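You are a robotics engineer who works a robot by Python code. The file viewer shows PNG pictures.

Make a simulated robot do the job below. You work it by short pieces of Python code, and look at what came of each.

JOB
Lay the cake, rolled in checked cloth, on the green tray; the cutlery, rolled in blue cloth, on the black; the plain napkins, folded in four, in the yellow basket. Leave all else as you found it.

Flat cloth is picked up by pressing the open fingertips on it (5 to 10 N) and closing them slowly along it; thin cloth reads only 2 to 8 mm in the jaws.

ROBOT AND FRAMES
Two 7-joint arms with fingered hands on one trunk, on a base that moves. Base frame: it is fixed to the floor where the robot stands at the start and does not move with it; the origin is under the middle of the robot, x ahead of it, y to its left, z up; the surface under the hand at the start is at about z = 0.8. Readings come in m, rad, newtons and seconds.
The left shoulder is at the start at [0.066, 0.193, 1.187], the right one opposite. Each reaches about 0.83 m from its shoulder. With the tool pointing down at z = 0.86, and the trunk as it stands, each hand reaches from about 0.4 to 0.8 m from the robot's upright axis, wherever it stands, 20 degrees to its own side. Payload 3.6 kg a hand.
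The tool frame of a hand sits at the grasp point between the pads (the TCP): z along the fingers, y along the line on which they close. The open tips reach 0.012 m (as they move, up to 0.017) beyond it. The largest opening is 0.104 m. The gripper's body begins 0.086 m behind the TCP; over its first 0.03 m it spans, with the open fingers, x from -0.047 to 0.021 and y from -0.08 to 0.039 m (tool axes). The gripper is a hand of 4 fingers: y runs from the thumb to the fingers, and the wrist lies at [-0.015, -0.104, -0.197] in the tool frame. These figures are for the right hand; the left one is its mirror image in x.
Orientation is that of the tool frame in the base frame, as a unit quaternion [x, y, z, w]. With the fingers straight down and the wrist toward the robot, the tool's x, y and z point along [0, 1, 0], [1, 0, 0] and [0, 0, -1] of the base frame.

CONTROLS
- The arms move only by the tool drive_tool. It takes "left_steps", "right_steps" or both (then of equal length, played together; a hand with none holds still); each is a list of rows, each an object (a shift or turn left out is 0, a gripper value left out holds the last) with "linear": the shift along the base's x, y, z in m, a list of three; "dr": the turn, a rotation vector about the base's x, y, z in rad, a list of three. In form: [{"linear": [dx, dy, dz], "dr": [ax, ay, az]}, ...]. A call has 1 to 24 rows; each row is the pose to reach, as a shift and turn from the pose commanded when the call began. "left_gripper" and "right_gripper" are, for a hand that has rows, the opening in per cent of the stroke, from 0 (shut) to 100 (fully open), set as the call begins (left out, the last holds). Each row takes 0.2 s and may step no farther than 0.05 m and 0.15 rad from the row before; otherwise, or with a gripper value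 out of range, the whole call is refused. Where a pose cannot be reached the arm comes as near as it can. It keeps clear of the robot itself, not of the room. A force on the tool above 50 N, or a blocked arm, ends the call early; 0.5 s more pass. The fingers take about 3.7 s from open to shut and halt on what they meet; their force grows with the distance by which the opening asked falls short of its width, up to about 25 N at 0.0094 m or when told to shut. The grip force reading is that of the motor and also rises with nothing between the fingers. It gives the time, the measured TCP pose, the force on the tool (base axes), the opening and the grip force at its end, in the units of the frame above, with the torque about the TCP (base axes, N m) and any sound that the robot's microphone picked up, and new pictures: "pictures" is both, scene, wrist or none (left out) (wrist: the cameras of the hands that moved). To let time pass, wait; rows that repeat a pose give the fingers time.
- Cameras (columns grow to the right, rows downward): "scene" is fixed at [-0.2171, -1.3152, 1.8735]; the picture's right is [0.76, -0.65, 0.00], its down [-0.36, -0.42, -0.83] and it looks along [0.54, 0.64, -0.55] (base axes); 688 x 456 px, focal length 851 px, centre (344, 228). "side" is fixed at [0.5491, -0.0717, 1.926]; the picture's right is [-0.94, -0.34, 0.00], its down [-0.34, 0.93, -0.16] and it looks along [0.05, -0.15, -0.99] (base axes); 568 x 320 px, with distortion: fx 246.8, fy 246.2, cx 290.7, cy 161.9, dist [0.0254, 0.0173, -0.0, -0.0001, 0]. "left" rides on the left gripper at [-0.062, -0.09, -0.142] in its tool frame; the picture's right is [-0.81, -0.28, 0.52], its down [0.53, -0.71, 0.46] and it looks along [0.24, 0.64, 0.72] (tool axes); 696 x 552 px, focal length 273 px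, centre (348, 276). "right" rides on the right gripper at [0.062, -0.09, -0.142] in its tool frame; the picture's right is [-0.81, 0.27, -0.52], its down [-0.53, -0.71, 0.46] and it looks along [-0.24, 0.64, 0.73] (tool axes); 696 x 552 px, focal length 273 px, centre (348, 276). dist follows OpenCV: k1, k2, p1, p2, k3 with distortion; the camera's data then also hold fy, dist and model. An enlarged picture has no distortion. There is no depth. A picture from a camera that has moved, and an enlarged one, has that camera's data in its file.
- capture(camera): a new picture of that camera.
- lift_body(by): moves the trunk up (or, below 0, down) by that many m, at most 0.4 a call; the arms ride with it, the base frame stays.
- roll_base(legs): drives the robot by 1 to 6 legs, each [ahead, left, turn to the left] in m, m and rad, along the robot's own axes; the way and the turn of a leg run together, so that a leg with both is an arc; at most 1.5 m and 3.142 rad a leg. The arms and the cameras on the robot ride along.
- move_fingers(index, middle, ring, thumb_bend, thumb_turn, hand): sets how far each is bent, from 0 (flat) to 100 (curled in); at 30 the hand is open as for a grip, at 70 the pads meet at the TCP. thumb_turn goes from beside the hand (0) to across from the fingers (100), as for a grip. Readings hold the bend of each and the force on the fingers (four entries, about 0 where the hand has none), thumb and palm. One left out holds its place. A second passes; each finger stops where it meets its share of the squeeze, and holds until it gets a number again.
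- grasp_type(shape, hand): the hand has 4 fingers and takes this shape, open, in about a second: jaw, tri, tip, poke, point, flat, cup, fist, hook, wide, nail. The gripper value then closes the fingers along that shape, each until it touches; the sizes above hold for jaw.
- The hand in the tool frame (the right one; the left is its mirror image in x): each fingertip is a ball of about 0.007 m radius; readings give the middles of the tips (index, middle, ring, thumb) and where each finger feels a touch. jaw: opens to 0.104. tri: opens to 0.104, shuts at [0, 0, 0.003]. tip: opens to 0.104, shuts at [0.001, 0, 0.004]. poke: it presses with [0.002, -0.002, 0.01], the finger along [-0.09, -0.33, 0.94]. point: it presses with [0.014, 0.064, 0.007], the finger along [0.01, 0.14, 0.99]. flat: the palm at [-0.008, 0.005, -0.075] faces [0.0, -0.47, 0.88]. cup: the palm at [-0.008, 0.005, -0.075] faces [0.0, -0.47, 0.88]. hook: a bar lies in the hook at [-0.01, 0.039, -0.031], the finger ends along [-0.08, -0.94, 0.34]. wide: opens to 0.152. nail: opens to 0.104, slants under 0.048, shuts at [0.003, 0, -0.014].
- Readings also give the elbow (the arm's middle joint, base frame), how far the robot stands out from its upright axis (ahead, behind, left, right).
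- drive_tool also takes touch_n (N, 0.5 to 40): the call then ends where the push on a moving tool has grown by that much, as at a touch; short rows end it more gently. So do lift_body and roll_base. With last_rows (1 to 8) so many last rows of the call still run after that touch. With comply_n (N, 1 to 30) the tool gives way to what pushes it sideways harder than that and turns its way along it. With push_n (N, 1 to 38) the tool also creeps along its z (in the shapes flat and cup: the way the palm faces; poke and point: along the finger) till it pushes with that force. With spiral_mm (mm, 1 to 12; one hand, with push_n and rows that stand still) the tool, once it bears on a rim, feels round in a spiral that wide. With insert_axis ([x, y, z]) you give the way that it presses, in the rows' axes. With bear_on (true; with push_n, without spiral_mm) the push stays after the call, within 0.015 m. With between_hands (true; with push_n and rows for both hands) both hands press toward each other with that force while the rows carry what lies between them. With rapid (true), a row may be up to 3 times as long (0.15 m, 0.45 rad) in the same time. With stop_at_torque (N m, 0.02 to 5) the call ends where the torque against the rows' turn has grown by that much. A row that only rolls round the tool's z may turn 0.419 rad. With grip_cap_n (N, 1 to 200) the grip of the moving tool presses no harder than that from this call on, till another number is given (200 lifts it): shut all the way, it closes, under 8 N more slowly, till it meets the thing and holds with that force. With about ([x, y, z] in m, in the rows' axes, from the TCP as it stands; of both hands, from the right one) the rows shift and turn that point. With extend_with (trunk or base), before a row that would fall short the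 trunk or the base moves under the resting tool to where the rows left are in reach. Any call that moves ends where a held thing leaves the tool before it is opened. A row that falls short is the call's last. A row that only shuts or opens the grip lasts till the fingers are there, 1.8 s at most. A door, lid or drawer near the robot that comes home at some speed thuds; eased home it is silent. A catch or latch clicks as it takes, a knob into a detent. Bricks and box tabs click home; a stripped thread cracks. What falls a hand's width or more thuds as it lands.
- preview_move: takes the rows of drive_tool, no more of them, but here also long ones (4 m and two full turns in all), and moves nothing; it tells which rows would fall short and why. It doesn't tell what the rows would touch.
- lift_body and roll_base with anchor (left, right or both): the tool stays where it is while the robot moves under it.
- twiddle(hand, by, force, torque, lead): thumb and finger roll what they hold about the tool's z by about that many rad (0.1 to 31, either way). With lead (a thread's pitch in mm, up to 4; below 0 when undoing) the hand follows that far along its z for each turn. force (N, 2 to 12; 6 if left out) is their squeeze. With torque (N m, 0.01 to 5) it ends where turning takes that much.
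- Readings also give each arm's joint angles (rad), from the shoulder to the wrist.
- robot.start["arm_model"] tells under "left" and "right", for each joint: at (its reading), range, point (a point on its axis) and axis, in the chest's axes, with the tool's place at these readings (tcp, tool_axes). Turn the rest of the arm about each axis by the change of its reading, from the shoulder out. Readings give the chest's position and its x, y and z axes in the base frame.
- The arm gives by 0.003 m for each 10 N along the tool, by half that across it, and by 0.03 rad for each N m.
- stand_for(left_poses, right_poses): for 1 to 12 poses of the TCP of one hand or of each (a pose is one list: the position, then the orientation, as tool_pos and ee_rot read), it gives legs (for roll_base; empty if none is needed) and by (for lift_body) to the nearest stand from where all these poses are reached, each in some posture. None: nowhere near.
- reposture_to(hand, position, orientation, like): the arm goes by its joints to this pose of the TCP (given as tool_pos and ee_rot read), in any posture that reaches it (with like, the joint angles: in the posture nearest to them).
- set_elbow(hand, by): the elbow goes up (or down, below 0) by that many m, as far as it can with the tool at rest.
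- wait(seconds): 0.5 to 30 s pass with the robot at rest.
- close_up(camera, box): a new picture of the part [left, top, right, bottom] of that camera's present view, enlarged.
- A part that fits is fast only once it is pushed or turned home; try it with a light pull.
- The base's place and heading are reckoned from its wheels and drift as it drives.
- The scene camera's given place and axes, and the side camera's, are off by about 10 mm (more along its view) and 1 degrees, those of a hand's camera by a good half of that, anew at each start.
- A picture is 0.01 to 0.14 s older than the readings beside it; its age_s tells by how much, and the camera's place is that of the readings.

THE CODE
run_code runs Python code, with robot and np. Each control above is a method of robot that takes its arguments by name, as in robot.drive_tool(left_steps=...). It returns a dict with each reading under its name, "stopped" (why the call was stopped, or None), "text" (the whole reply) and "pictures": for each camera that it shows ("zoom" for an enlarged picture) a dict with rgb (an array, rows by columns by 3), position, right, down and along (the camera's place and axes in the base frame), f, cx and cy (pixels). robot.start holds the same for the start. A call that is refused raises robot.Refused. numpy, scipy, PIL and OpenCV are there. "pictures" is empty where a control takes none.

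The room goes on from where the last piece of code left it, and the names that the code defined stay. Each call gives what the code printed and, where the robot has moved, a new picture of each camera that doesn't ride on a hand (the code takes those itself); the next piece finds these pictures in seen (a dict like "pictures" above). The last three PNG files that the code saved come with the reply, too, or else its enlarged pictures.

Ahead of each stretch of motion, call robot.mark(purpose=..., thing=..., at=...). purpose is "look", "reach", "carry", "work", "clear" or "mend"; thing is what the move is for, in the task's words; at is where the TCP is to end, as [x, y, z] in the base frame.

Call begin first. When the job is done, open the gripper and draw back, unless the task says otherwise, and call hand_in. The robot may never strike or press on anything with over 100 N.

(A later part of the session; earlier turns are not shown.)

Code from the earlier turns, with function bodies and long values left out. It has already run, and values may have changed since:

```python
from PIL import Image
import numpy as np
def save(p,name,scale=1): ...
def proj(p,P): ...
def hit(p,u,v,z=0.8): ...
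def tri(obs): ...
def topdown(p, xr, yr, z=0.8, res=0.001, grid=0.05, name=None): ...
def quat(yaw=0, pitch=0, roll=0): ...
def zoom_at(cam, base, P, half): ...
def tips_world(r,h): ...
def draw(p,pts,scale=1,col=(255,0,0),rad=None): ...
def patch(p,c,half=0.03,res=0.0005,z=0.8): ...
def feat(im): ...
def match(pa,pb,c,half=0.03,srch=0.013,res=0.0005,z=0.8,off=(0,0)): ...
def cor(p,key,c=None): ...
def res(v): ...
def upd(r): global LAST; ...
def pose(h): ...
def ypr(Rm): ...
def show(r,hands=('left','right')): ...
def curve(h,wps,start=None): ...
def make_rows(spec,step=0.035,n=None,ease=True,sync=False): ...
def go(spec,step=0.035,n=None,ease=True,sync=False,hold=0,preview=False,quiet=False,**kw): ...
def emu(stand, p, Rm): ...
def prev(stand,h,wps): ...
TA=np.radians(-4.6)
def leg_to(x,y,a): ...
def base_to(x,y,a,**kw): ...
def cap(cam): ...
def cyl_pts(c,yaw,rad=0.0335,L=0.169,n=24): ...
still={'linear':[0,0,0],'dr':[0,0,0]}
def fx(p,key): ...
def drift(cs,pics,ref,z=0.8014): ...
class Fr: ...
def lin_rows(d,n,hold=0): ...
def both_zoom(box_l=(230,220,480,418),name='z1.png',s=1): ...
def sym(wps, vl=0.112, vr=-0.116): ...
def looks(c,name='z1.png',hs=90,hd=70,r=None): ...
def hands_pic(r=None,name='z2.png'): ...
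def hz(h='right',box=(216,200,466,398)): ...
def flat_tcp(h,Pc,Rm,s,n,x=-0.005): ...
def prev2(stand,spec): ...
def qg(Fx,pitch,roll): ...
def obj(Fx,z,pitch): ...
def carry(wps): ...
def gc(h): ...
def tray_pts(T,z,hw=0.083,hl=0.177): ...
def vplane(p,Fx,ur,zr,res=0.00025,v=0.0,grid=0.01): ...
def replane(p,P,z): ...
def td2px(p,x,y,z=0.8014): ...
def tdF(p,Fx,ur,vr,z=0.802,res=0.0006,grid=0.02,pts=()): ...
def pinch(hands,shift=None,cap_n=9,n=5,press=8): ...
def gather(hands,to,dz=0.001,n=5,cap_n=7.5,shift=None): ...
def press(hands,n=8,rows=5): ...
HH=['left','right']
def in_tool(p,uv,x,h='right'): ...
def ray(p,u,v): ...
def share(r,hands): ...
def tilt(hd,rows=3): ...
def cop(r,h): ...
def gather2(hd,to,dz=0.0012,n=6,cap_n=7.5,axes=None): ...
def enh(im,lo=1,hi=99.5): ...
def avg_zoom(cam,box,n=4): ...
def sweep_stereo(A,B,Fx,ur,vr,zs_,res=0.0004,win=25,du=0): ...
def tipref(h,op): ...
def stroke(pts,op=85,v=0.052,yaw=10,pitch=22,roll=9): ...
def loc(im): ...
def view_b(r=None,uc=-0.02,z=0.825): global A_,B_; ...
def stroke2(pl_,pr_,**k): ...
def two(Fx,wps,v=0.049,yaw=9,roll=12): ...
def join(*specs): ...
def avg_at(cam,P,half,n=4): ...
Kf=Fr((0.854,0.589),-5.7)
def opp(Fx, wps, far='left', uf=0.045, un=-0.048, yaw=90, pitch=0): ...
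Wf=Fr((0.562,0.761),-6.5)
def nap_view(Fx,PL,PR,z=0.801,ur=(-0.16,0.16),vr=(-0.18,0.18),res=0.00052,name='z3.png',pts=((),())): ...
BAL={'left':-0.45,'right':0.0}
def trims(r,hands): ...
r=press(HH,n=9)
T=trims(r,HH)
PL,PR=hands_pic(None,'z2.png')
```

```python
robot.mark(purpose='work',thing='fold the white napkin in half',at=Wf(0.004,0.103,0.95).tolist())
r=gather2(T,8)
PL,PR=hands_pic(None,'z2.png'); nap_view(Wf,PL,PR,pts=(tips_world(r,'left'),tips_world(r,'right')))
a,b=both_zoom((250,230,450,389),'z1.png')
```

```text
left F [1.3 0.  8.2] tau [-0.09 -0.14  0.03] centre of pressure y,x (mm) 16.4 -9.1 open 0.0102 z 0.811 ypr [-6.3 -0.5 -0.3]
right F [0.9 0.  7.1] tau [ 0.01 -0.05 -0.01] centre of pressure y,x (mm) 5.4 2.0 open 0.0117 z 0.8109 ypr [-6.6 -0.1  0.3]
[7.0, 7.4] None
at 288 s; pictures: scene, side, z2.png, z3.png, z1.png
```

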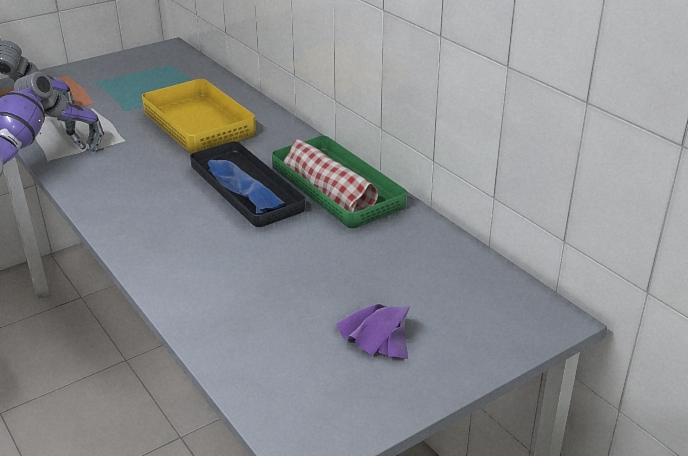

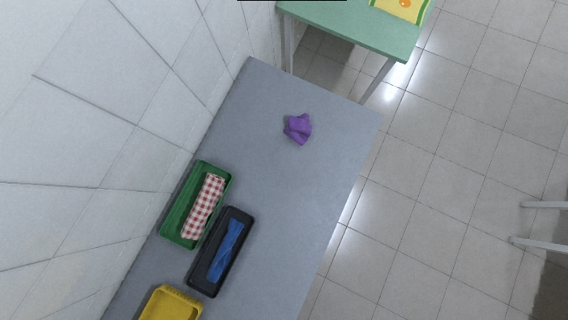

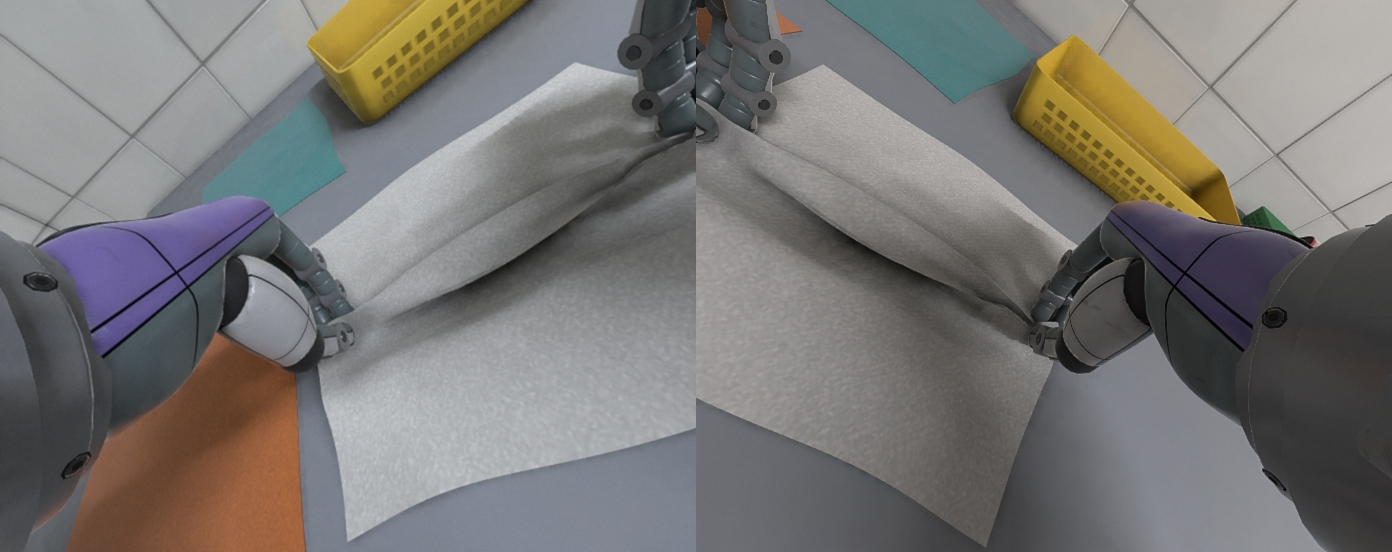

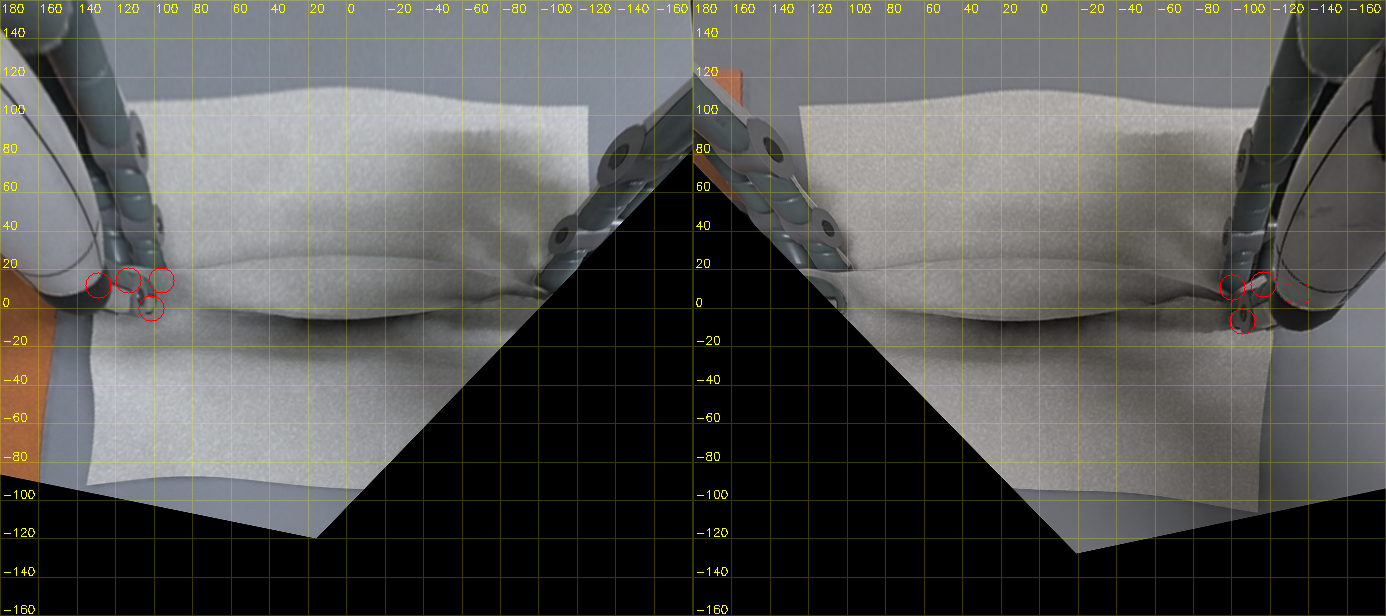

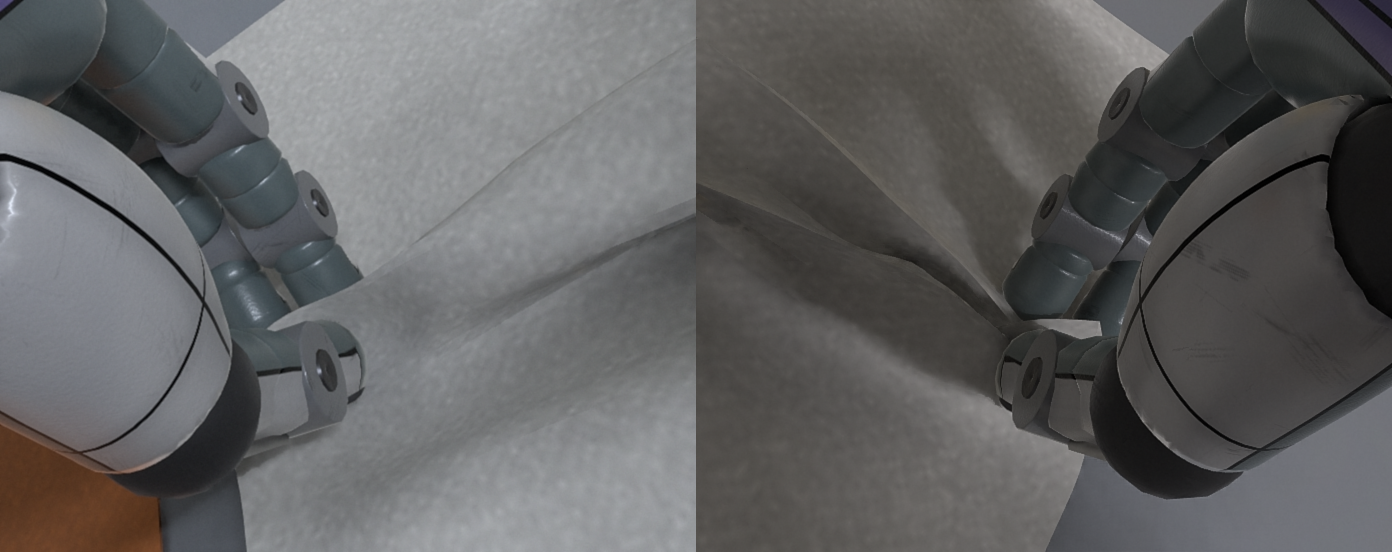

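```python
def symW(Fx,wps,vl,vr,ul=0,ur_=0):
    return {'left':[(Fx(u+ul,vl+v,z),Fx.q(0,p,0)) for u,v,z,p in wps],'right':[(Fx(u+ur_,vr+v,z),Fx.q(0,p,0)) for u,v,z,p in wps]}
r=upd(robot.drive_tool(left_steps=[still],right_steps=[still],left_gripper=0,right_gripper=0,grip_cap_n=7)); print([(r[h+'_opening'],r[h+'_finger_force']) for h in HH])
r=go(symW(Wf,[(0,0,0.85,0),(-0.015,-0.005,0.91,3),(-0.045,-0.02,0.955,8)],0.103,-0.107,0.004,0.001),n=9,pictures='wrist')
PL,PR=hands_pic(r,'z2.png')
za=avg_at('scene',Wf(-0.045,-0.02,0.88),60,2); Image.fromarray(enh(za['rgb'])).save('z1.png')
```

```text
[(0.0093, 6.9), (0.0102, 7.6)]
t 291.1 stopped: None base [0.0331, 0.8066, -0.088]
  left pos [0.529, 0.8491, 0.9504] ypr [-6.8  8.9  0.2] F [-0.1, 0.0, -0.6] open 0.009 grip 7.1 [0.1, 0.0, 0.0, 0.0, 0.0, 0.0] elbow [0.35, 1.091, 1.007]
  right pos [0.5032, 0.6399, 0.9503] ypr [-6.5  8.3  0. ] F [0.2, 0.5, 0.0] open 0.0051 grip 6.7 [0.0, 0.0, 0.1, 0.0, 0.0, 0.0] elbow [0.271, 0.464, 0.985]
  > left joints allow a turn about the tool's z of: [3.665, -2.443]
  > right joints allow a turn about the tool's z of: [2.269, -3.84]
  > stops so far: 1
at 292 s; pictures: scene, side, z2.png, z1.png
```

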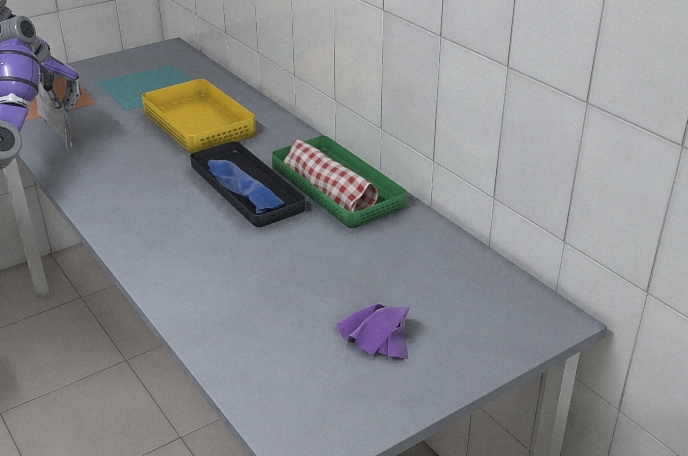

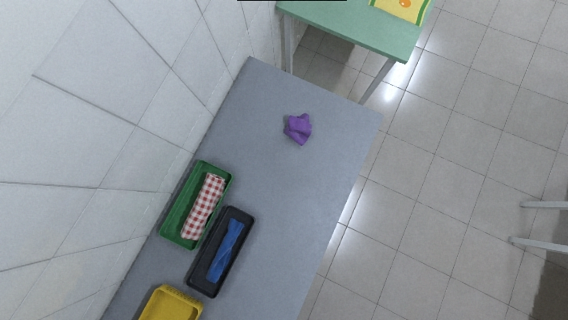

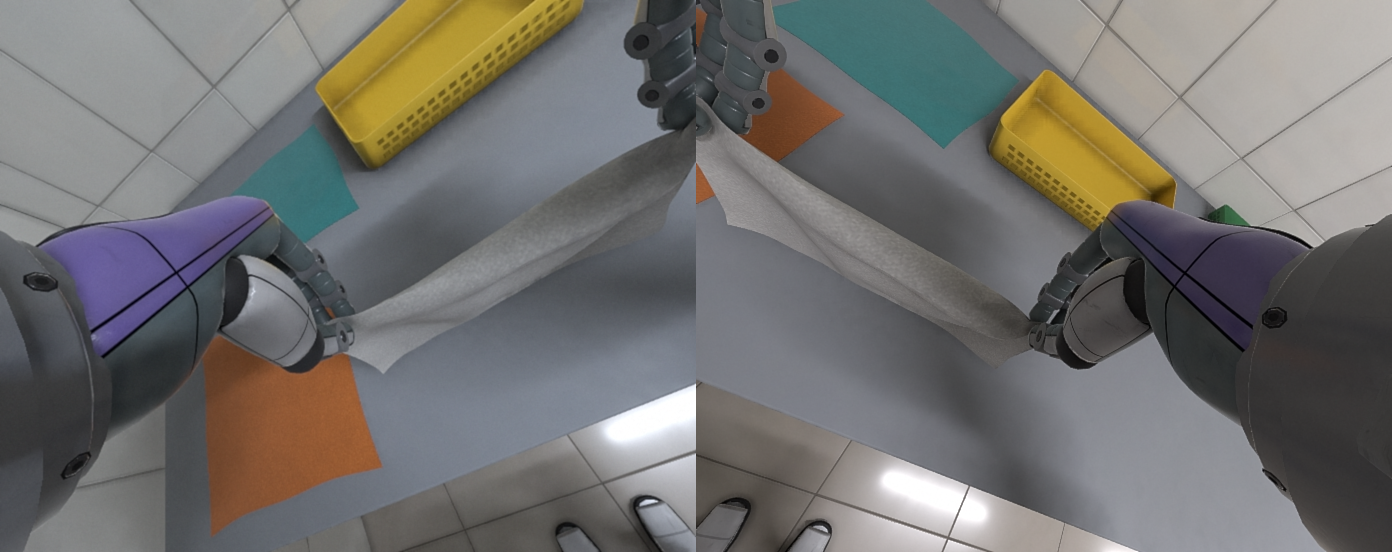

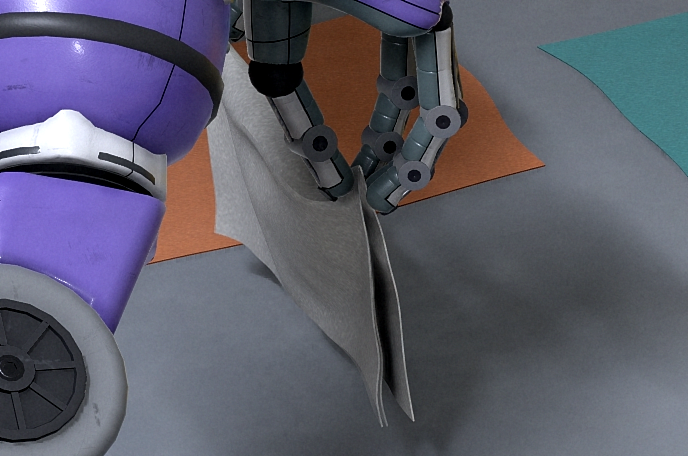

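```python
pR_=pose('right')[0]
za=avg_at('scene',pR_+np.array([0,-0.02,-0.095]),24,6); zb=avg_at('scene',pR_+np.array([0,-0.02,-0.025]),24,6)
Image.fromarray(np.hstack([enh(za['rgb']),enh(zb['rgb'])])).save('z1.png')
a=avg_zoom('left',[320,280,440,375],3); b=avg_zoom('right',[256,280,376,375],3)
Image.fromarray(np.hstack([enh(a['rgb']),enh(b['rgb'])])).save('z2.png')
a=avg_zoom('left',[576,120,696,260],3); b=avg_zoom('right',[0,100,120,240],3)
print(a['rgb'].shape,b['rgb'].shape)
Image.fromarray(np.hstack([enh(a['rgb']),enh(b['rgb'])])).save('z3.png')
```

```text
(552, 696, 3) (552, 696, 3)
at 292 s; pictures: z1.png, z2.png, z3.png
```

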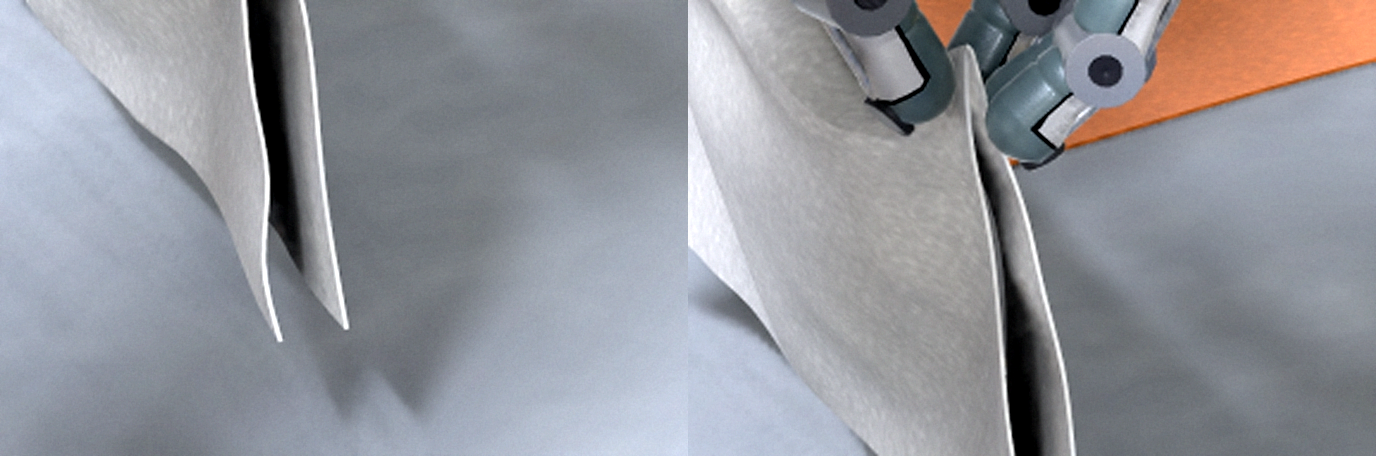

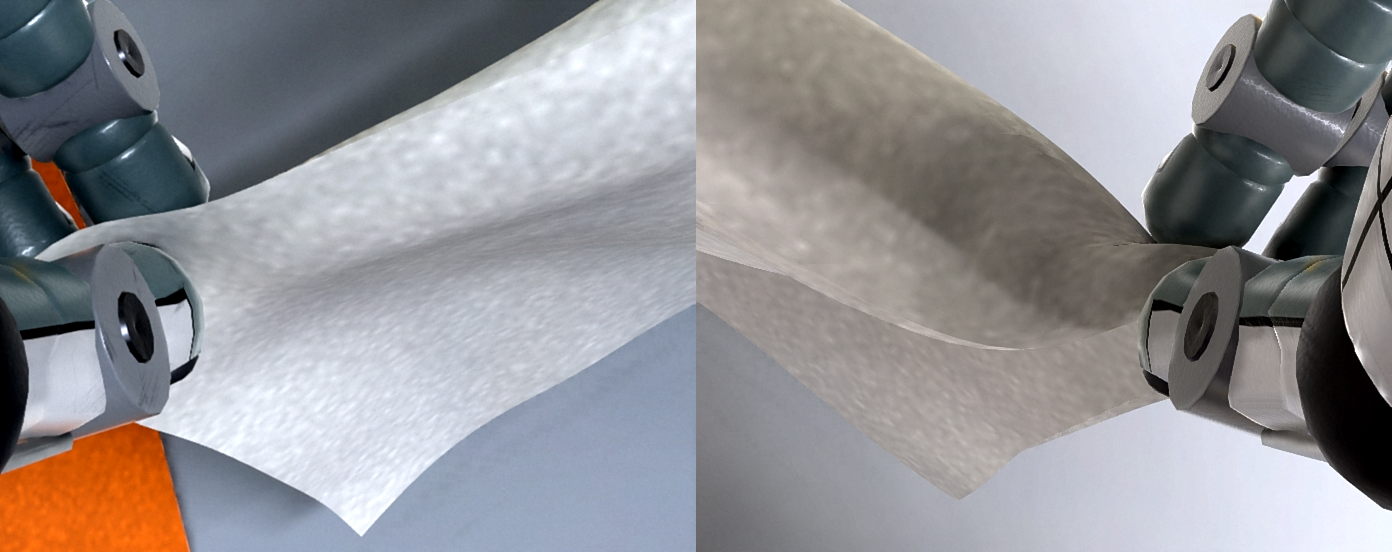

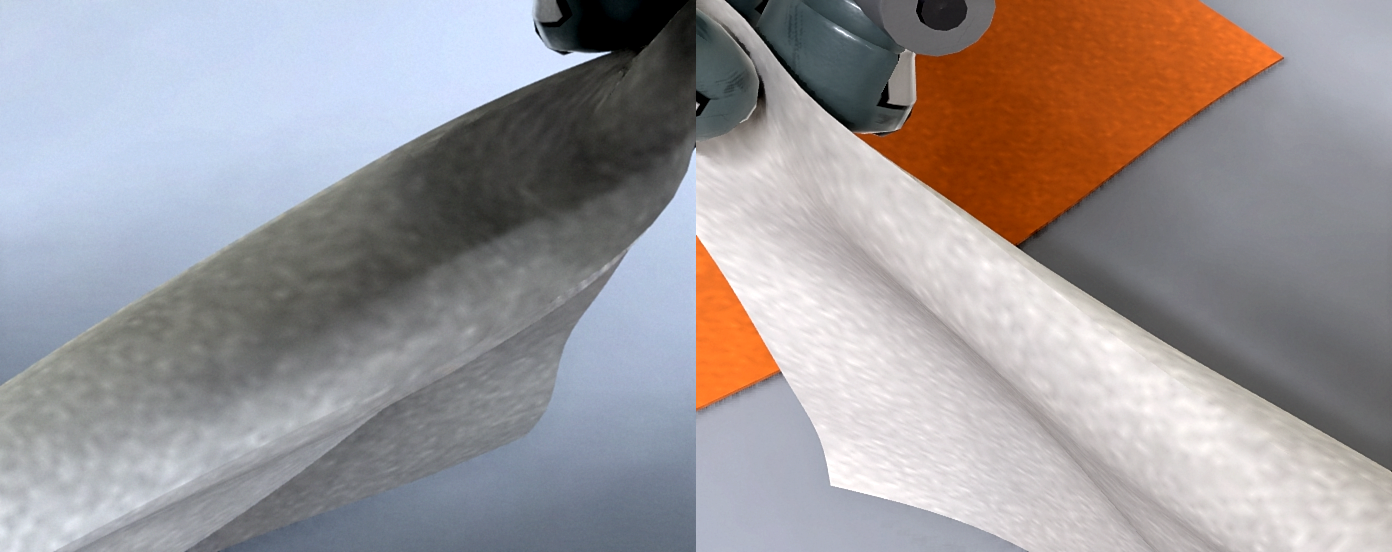

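```python
r=go(symW(Wf,[(-0.038,-0.02,0.943,8),(-0.012,-0.02,0.917,10),(0.025,-0.02,0.878,13),(0.06,-0.02,0.845,16),(0.092,-0.02,0.824,18)],0.1055,-0.1095,0.004,0.001),n=10,pictures='wrist')
PL,PR=hands_pic(r,'z2.png'); nap_view(Wf,PL,PR,z=0.804)
za=avg_at('scene',Wf(0.03,-0.03,0.82),65,1); Image.fromarray(enh(za['rgb'])).save('z1.png')
```

```text
t 294.4 stopped: None base [0.0331, 0.8066, -0.088]
  left pos [0.6676, 0.8351, 0.8231] ypr [-6.6 17.8  0. ] F [0.0, -0.2, -0.4] open 0.009 grip 6.7 [0.0, 0.1, 0.0, 0.0, 0.1, 0.1] elbow [0.384, 1.0059, 1.029]
  right pos [0.6395, 0.6216, 0.8242] ypr [-6.2 17.9  0. ] F [-0.1, 1.1, -0.1] open 0.0051 grip 7.0 [0.1, 0.0, 0.0, 0.1, 0.0, 0.0] elbow [0.326, 0.52, 1.014]
  > left joints allow a turn about the tool's z of: [0.873, -0.873]
  > right joints allow a turn about the tool's z of: [1.047, -1.047]
  > stops so far: 1
at 294 s; pictures: scene, side, z2.png, z3.png, z1.png
```

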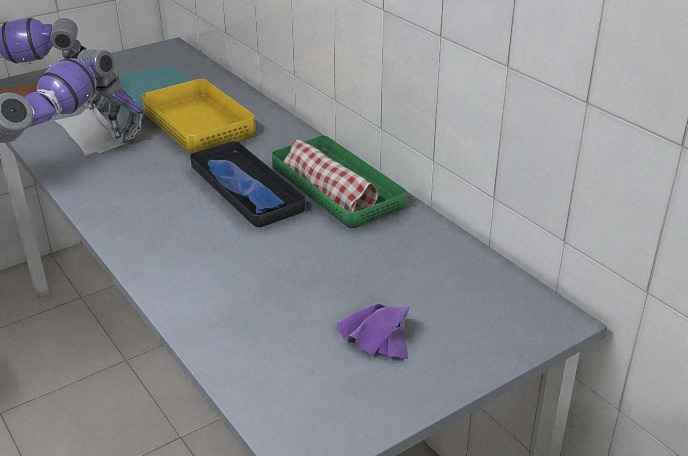

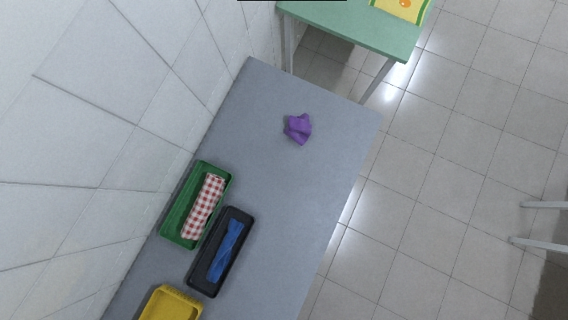

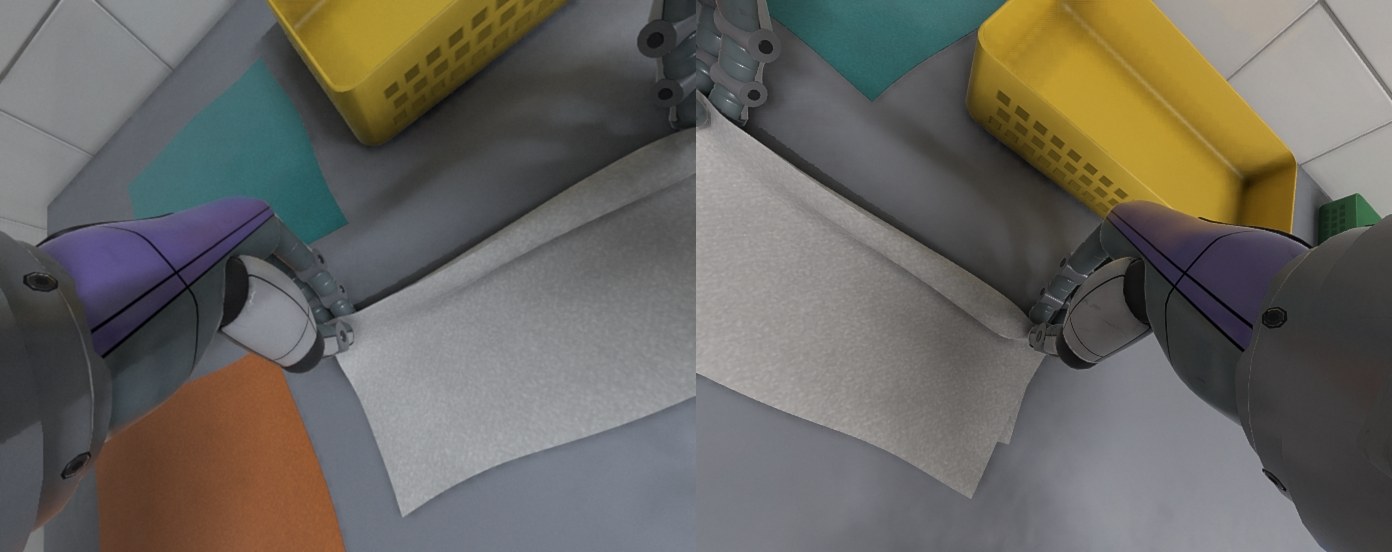

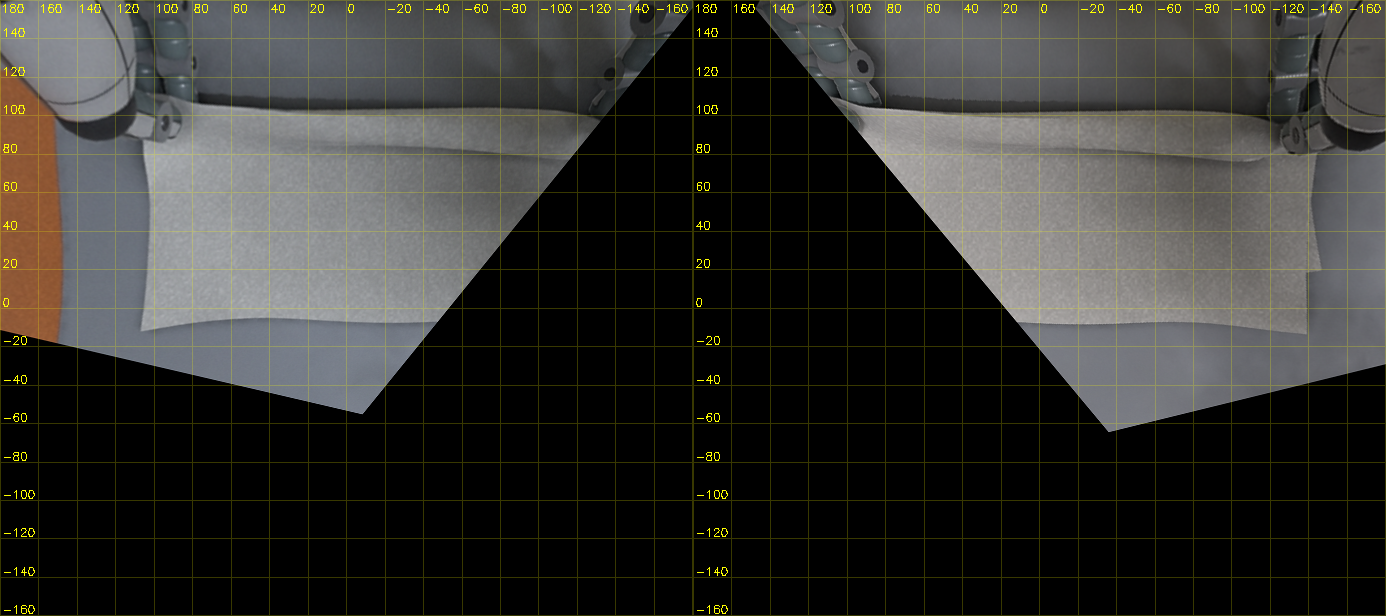

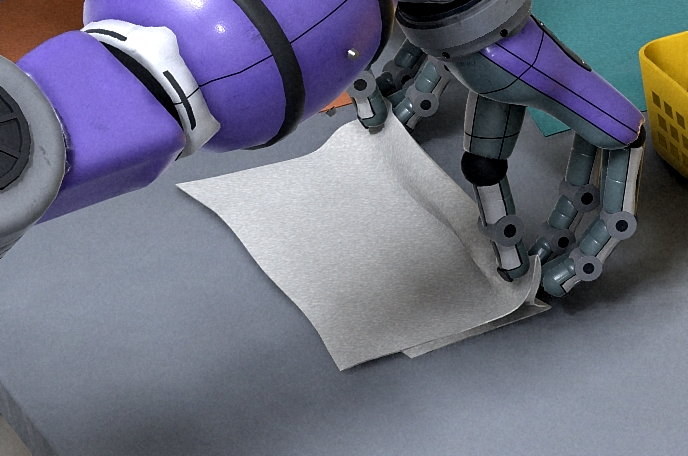

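```python
r=go(symW(Wf,[(0.11,-0.02,0.825,8),(0.128,-0.02,0.823,-2)],0.1055,-0.1095,0.004,0.001),n=5,pictures='wrist')
PL,PR=hands_pic(r,'z2.png'); nap_view(Wf,PL,PR,z=0.803,ur=(-0.06,0.22))
za=avg_at('scene',Wf(0.07,-0.03,0.82),65,1); Image.fromarray(enh(za['rgb'])).save('z1.png')
```

```text
t 295.8 stopped: None base [0.0331, 0.8066, -0.088]
  left pos [0.702, 0.831, 0.8227] ypr [-6.3 -2.  -0.2] F [-0.2, -0.2, -0.6] open 0.009 grip 6.4 [0.1, 0.0, 0.0, 0.0, 0.0, 0.1] elbow [0.362, 1.031, 0.9989]
  right pos [0.6757, 0.6177, 0.8224] ypr [-6.6 -1.8 -0.1] F [0.0, 0.0, 0.5] open 0.0051 grip 6.6 [0.0, 0.1, 0.1, 0.1, 0.0, 0.1] elbow [0.298, 0.505, 0.987]
  > left joints allow a turn about the tool's z of: [1.222, -1.222]
  > right joints allow a turn about the tool's z of: [1.222, -1.222]
  > stops so far: 1
at 296 s; pictures: scene, side, z2.png, z3.png, z1.png
```

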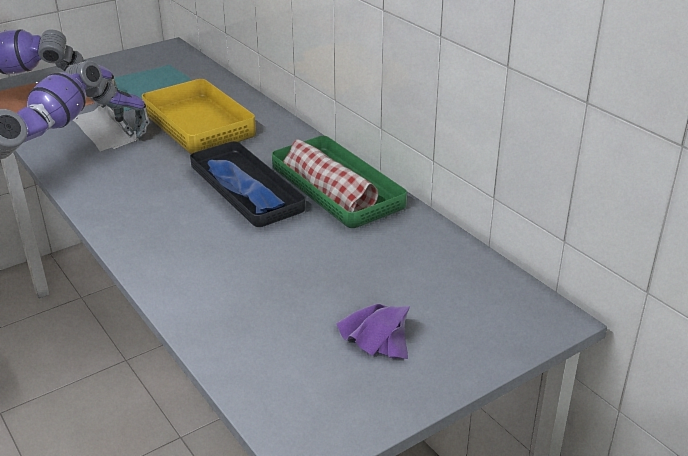

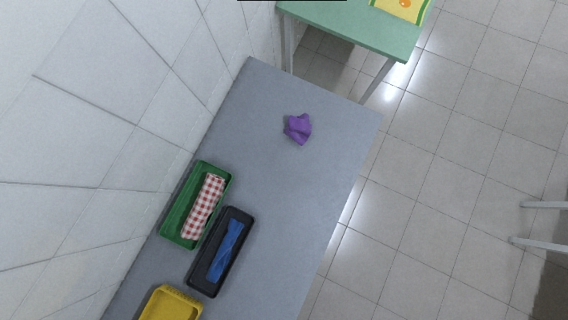

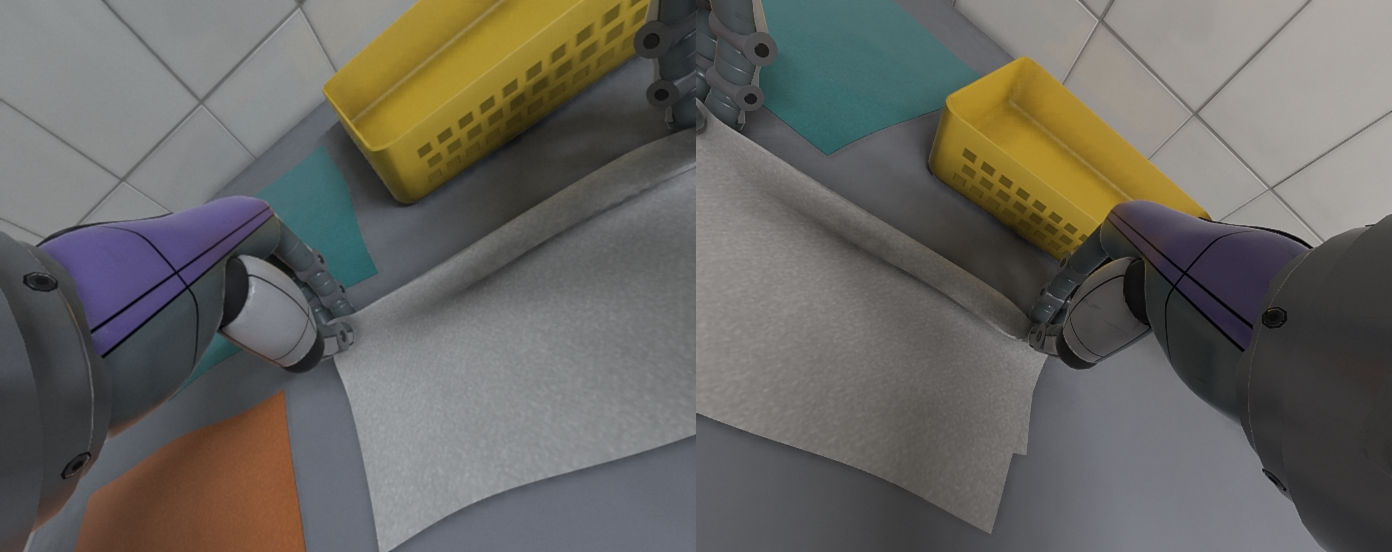

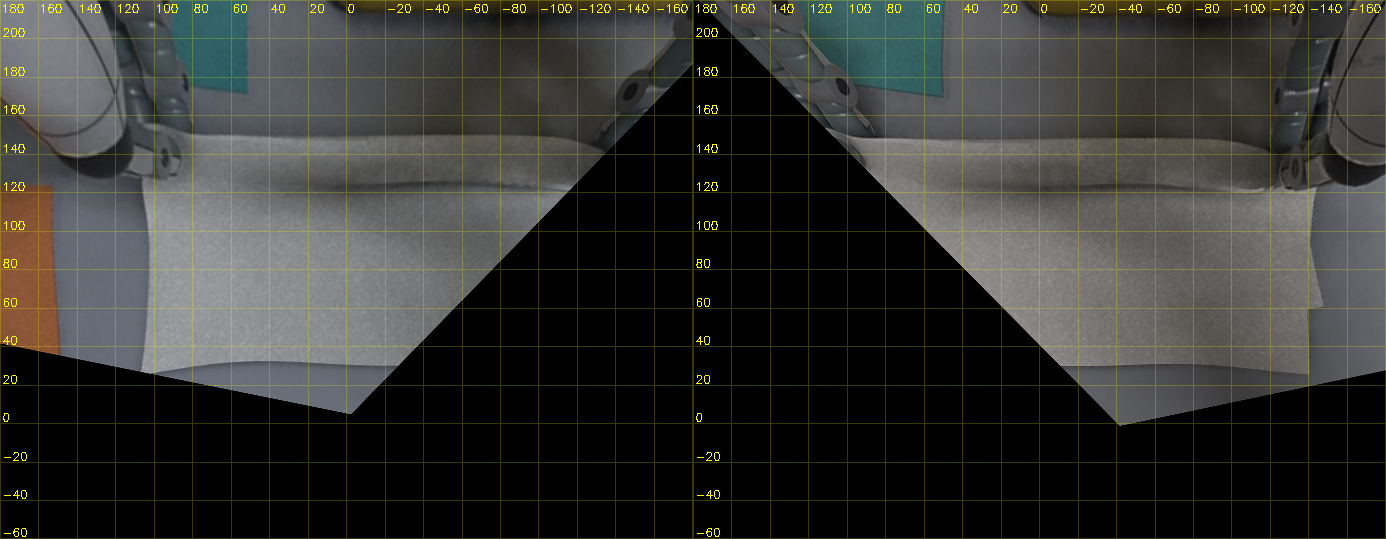

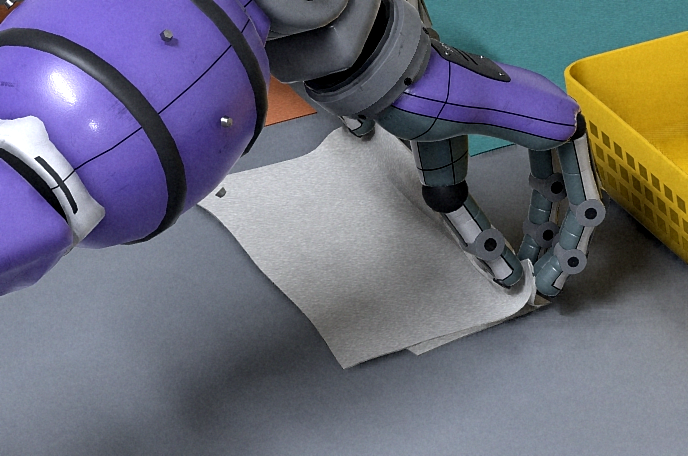

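```python
robot.mark(purpose='mend',thing='lay the doubled white napkin with its edges even',at=Wf(-0.085,0.085,0.824).tolist())
r=go(symW(Wf,[(0.128,-0.02,0.88,-3),(0.122,-0.02,0.946,-5)],0.1055,-0.1095,0.004,0.001),n=7,quiet=True)
r=go(symW(Wf,[(0.108,-0.02,0.932,-6),(0.082,-0.02,0.92,-7),(0.045,-0.02,0.907,-8)],0.1055,-0.1095,0.004,0.001),n=6,pictures='wrist')
PL,PR=hands_pic(r,'z2.png')
za=avg_at('scene',Wf(0.07,-0.08,0.85),55,1); Image.fromarray(enh(za['rgb'])).save('z1.png')
```

```text
t 299.6 stopped: None base [0.0331, 0.8066, -0.088]
  left pos [0.6201, 0.8401, 0.9072] ypr [-6.4 -7.8 -0. ] F [-0.1, -0.1, -0.7] open 0.009 grip 6.8 [0.0, 0.0, 0.1, 0.0, 0.2, 0.1] elbow [0.336, 1.093, 0.991]
  right pos [0.5925, 0.627, 0.9063] ypr [-6.2 -7.9  0.2] F [0.2, -0.4, 0.4] open 0.0051 grip 6.9 [0.0, 0.1, 0.0, 0.1, 0.0, 0.0] elbow [0.253, 0.461, 0.972]
  > left joints allow a turn about the tool's z of: [2.618, -1.396]
  > right joints allow a turn about the tool's z of: [1.396, -3.491]
  > stops so far: 1
at 300 s; pictures: scene, side, z2.png, z1.png
```

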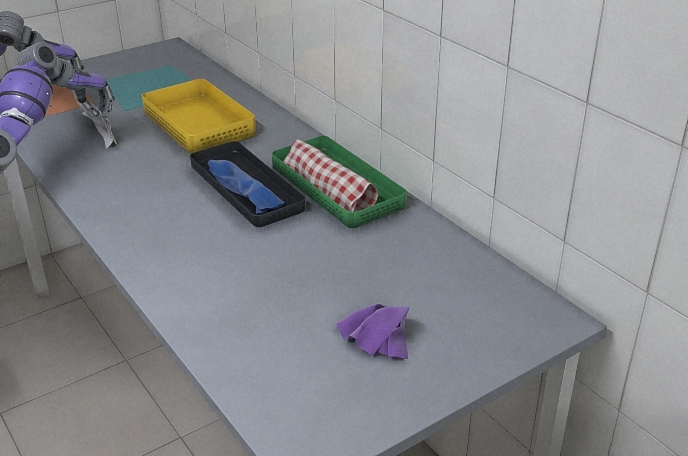

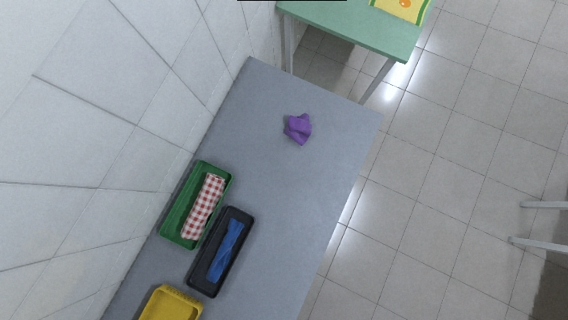

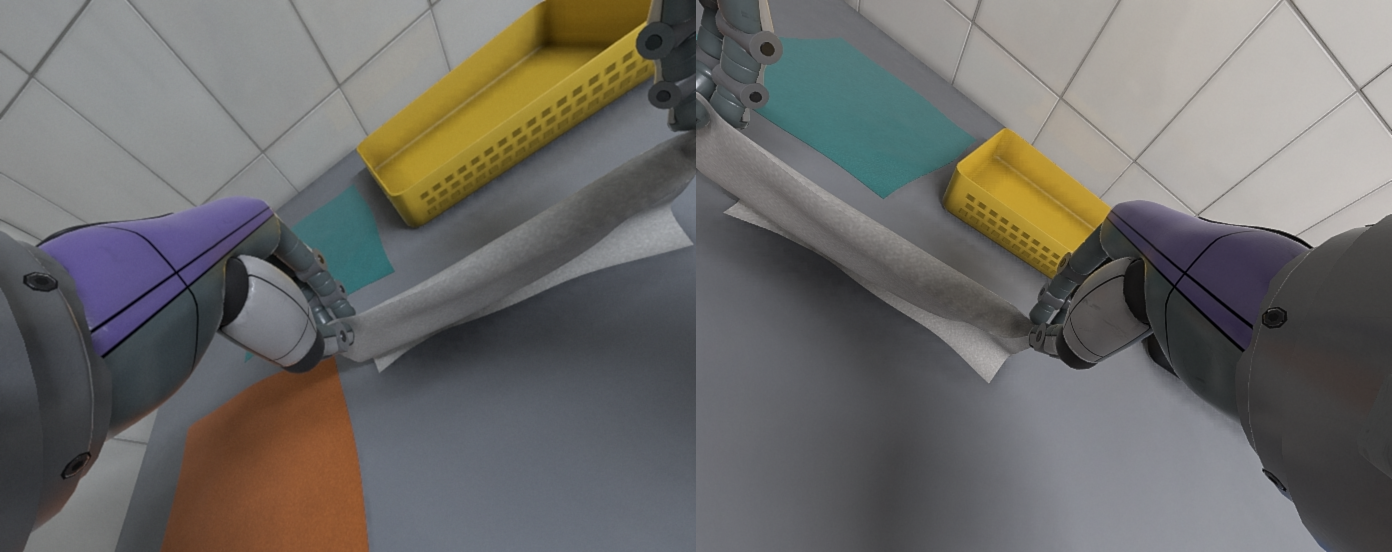

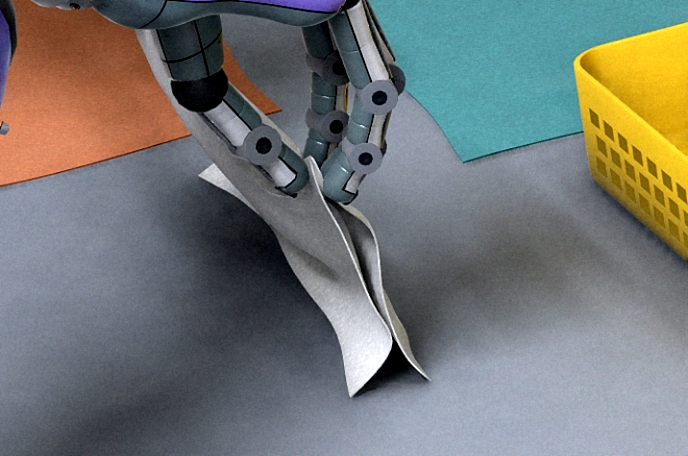

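```python
ZS=avg_at('scene',(0.40,0.55,0.8),90,1)
Image.fromarray(enh(tdF(ZS,Wf,(-0.26,0.1),(-0.4,0.2),z=0.8,res=0.0008))).save('z1.png')
spec=symW(Wf,[(0.01,-0.02,0.955,0),(-0.10,-0.02,0.962,12),(-0.19,-0.02,0.95,20),(-0.202,-0.02,0.918,20),(-0.13,-0.02,0.885,20),(-0.08,-0.02,0.846,20),(-0.035,-0.02,0.826,18),(0.02,-0.02,0.824,18)],0.1055,-0.1095,0.004,0.001)
r=go(spec,n=24,preview=True)
```

```text
24 rows: every row is in reach
left fingertips at the last pose, as now bent (base frame): [[0.602, 0.836, 0.819], [0.605, 0.853, 0.818], [0.604, 0.869, 0.822], [0.591, 0.844, 0.826]]
right fingertips at the last pose, as now bent (base frame): [[0.574, 0.635, 0.82], [0.574, 0.618, 0.818], [0.568, 0.602, 0.823], [0.561, 0.631, 0.825]]
at 300 s; pictures: scene, side, z1.png
```

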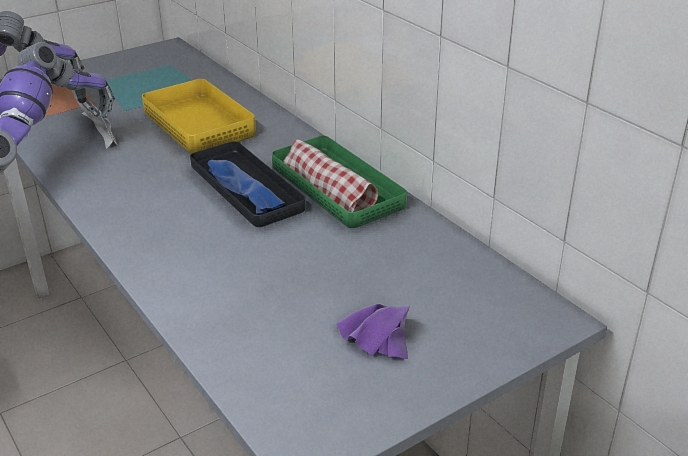

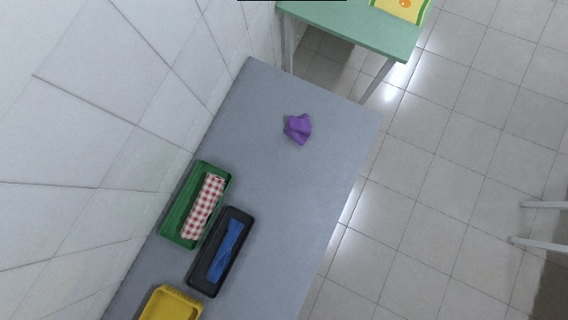

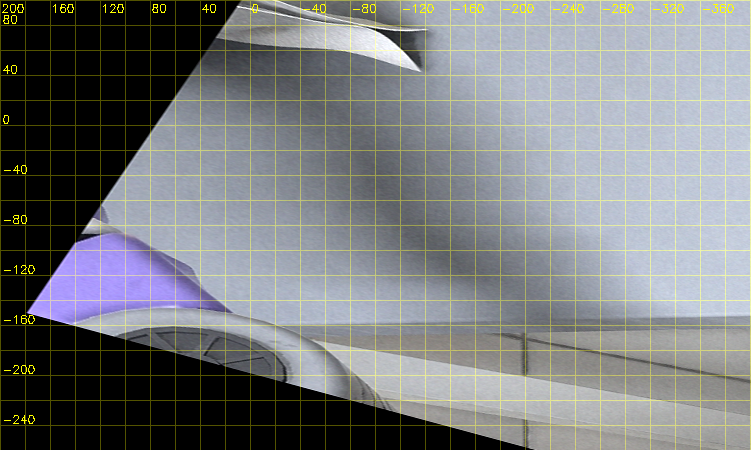

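```python
r=go(symW(Wf,[(0.015,-0.02,0.952,0),(-0.08,-0.02,0.96,10),(-0.17,-0.02,0.955,18),(-0.192,-0.02,0.94,20),(-0.192,-0.02,0.912,20)],0.1055,-0.1095,0.004,0.001),n=14,pictures='wrist')
PL,PR=hands_pic(r,'z2.png')
za=avg_at('scene',Wf(-0.17,-0.1,0.83),55,1); Image.fromarray(enh(za['rgb'])).save('z1.png')
```

```text
t 303.1 stopped: None base [0.0331, 0.8066, -0.088]
  left pos [0.3854, 0.8671, 0.9117] ypr [-6.7 19.7  0.1] F [0.1, -0.3, -0.7] open 0.009 grip 7.5 [0.1, 0.1, 0.0, 0.1, 0.0, 0.0] elbow [0.347, 1.169, 1.076]
  right pos [0.358, 0.6542, 0.9128] ypr [-6.7 19.5 -0.2] F [0.1, 1.0, -0.1] open 0.0051 grip 7.3 [0.0, 0.0, 0.0, 0.0, 0.1, 0.1] elbow [0.248, 0.373, 1.068]
  > left joints allow a turn about the tool's z of: [4.363, -2.094]
  > right joints allow a turn about the tool's z of: [2.094, -4.363]
  > stops so far: 1
at 304 s; pictures: scene, side, z2.png, z1.png
```

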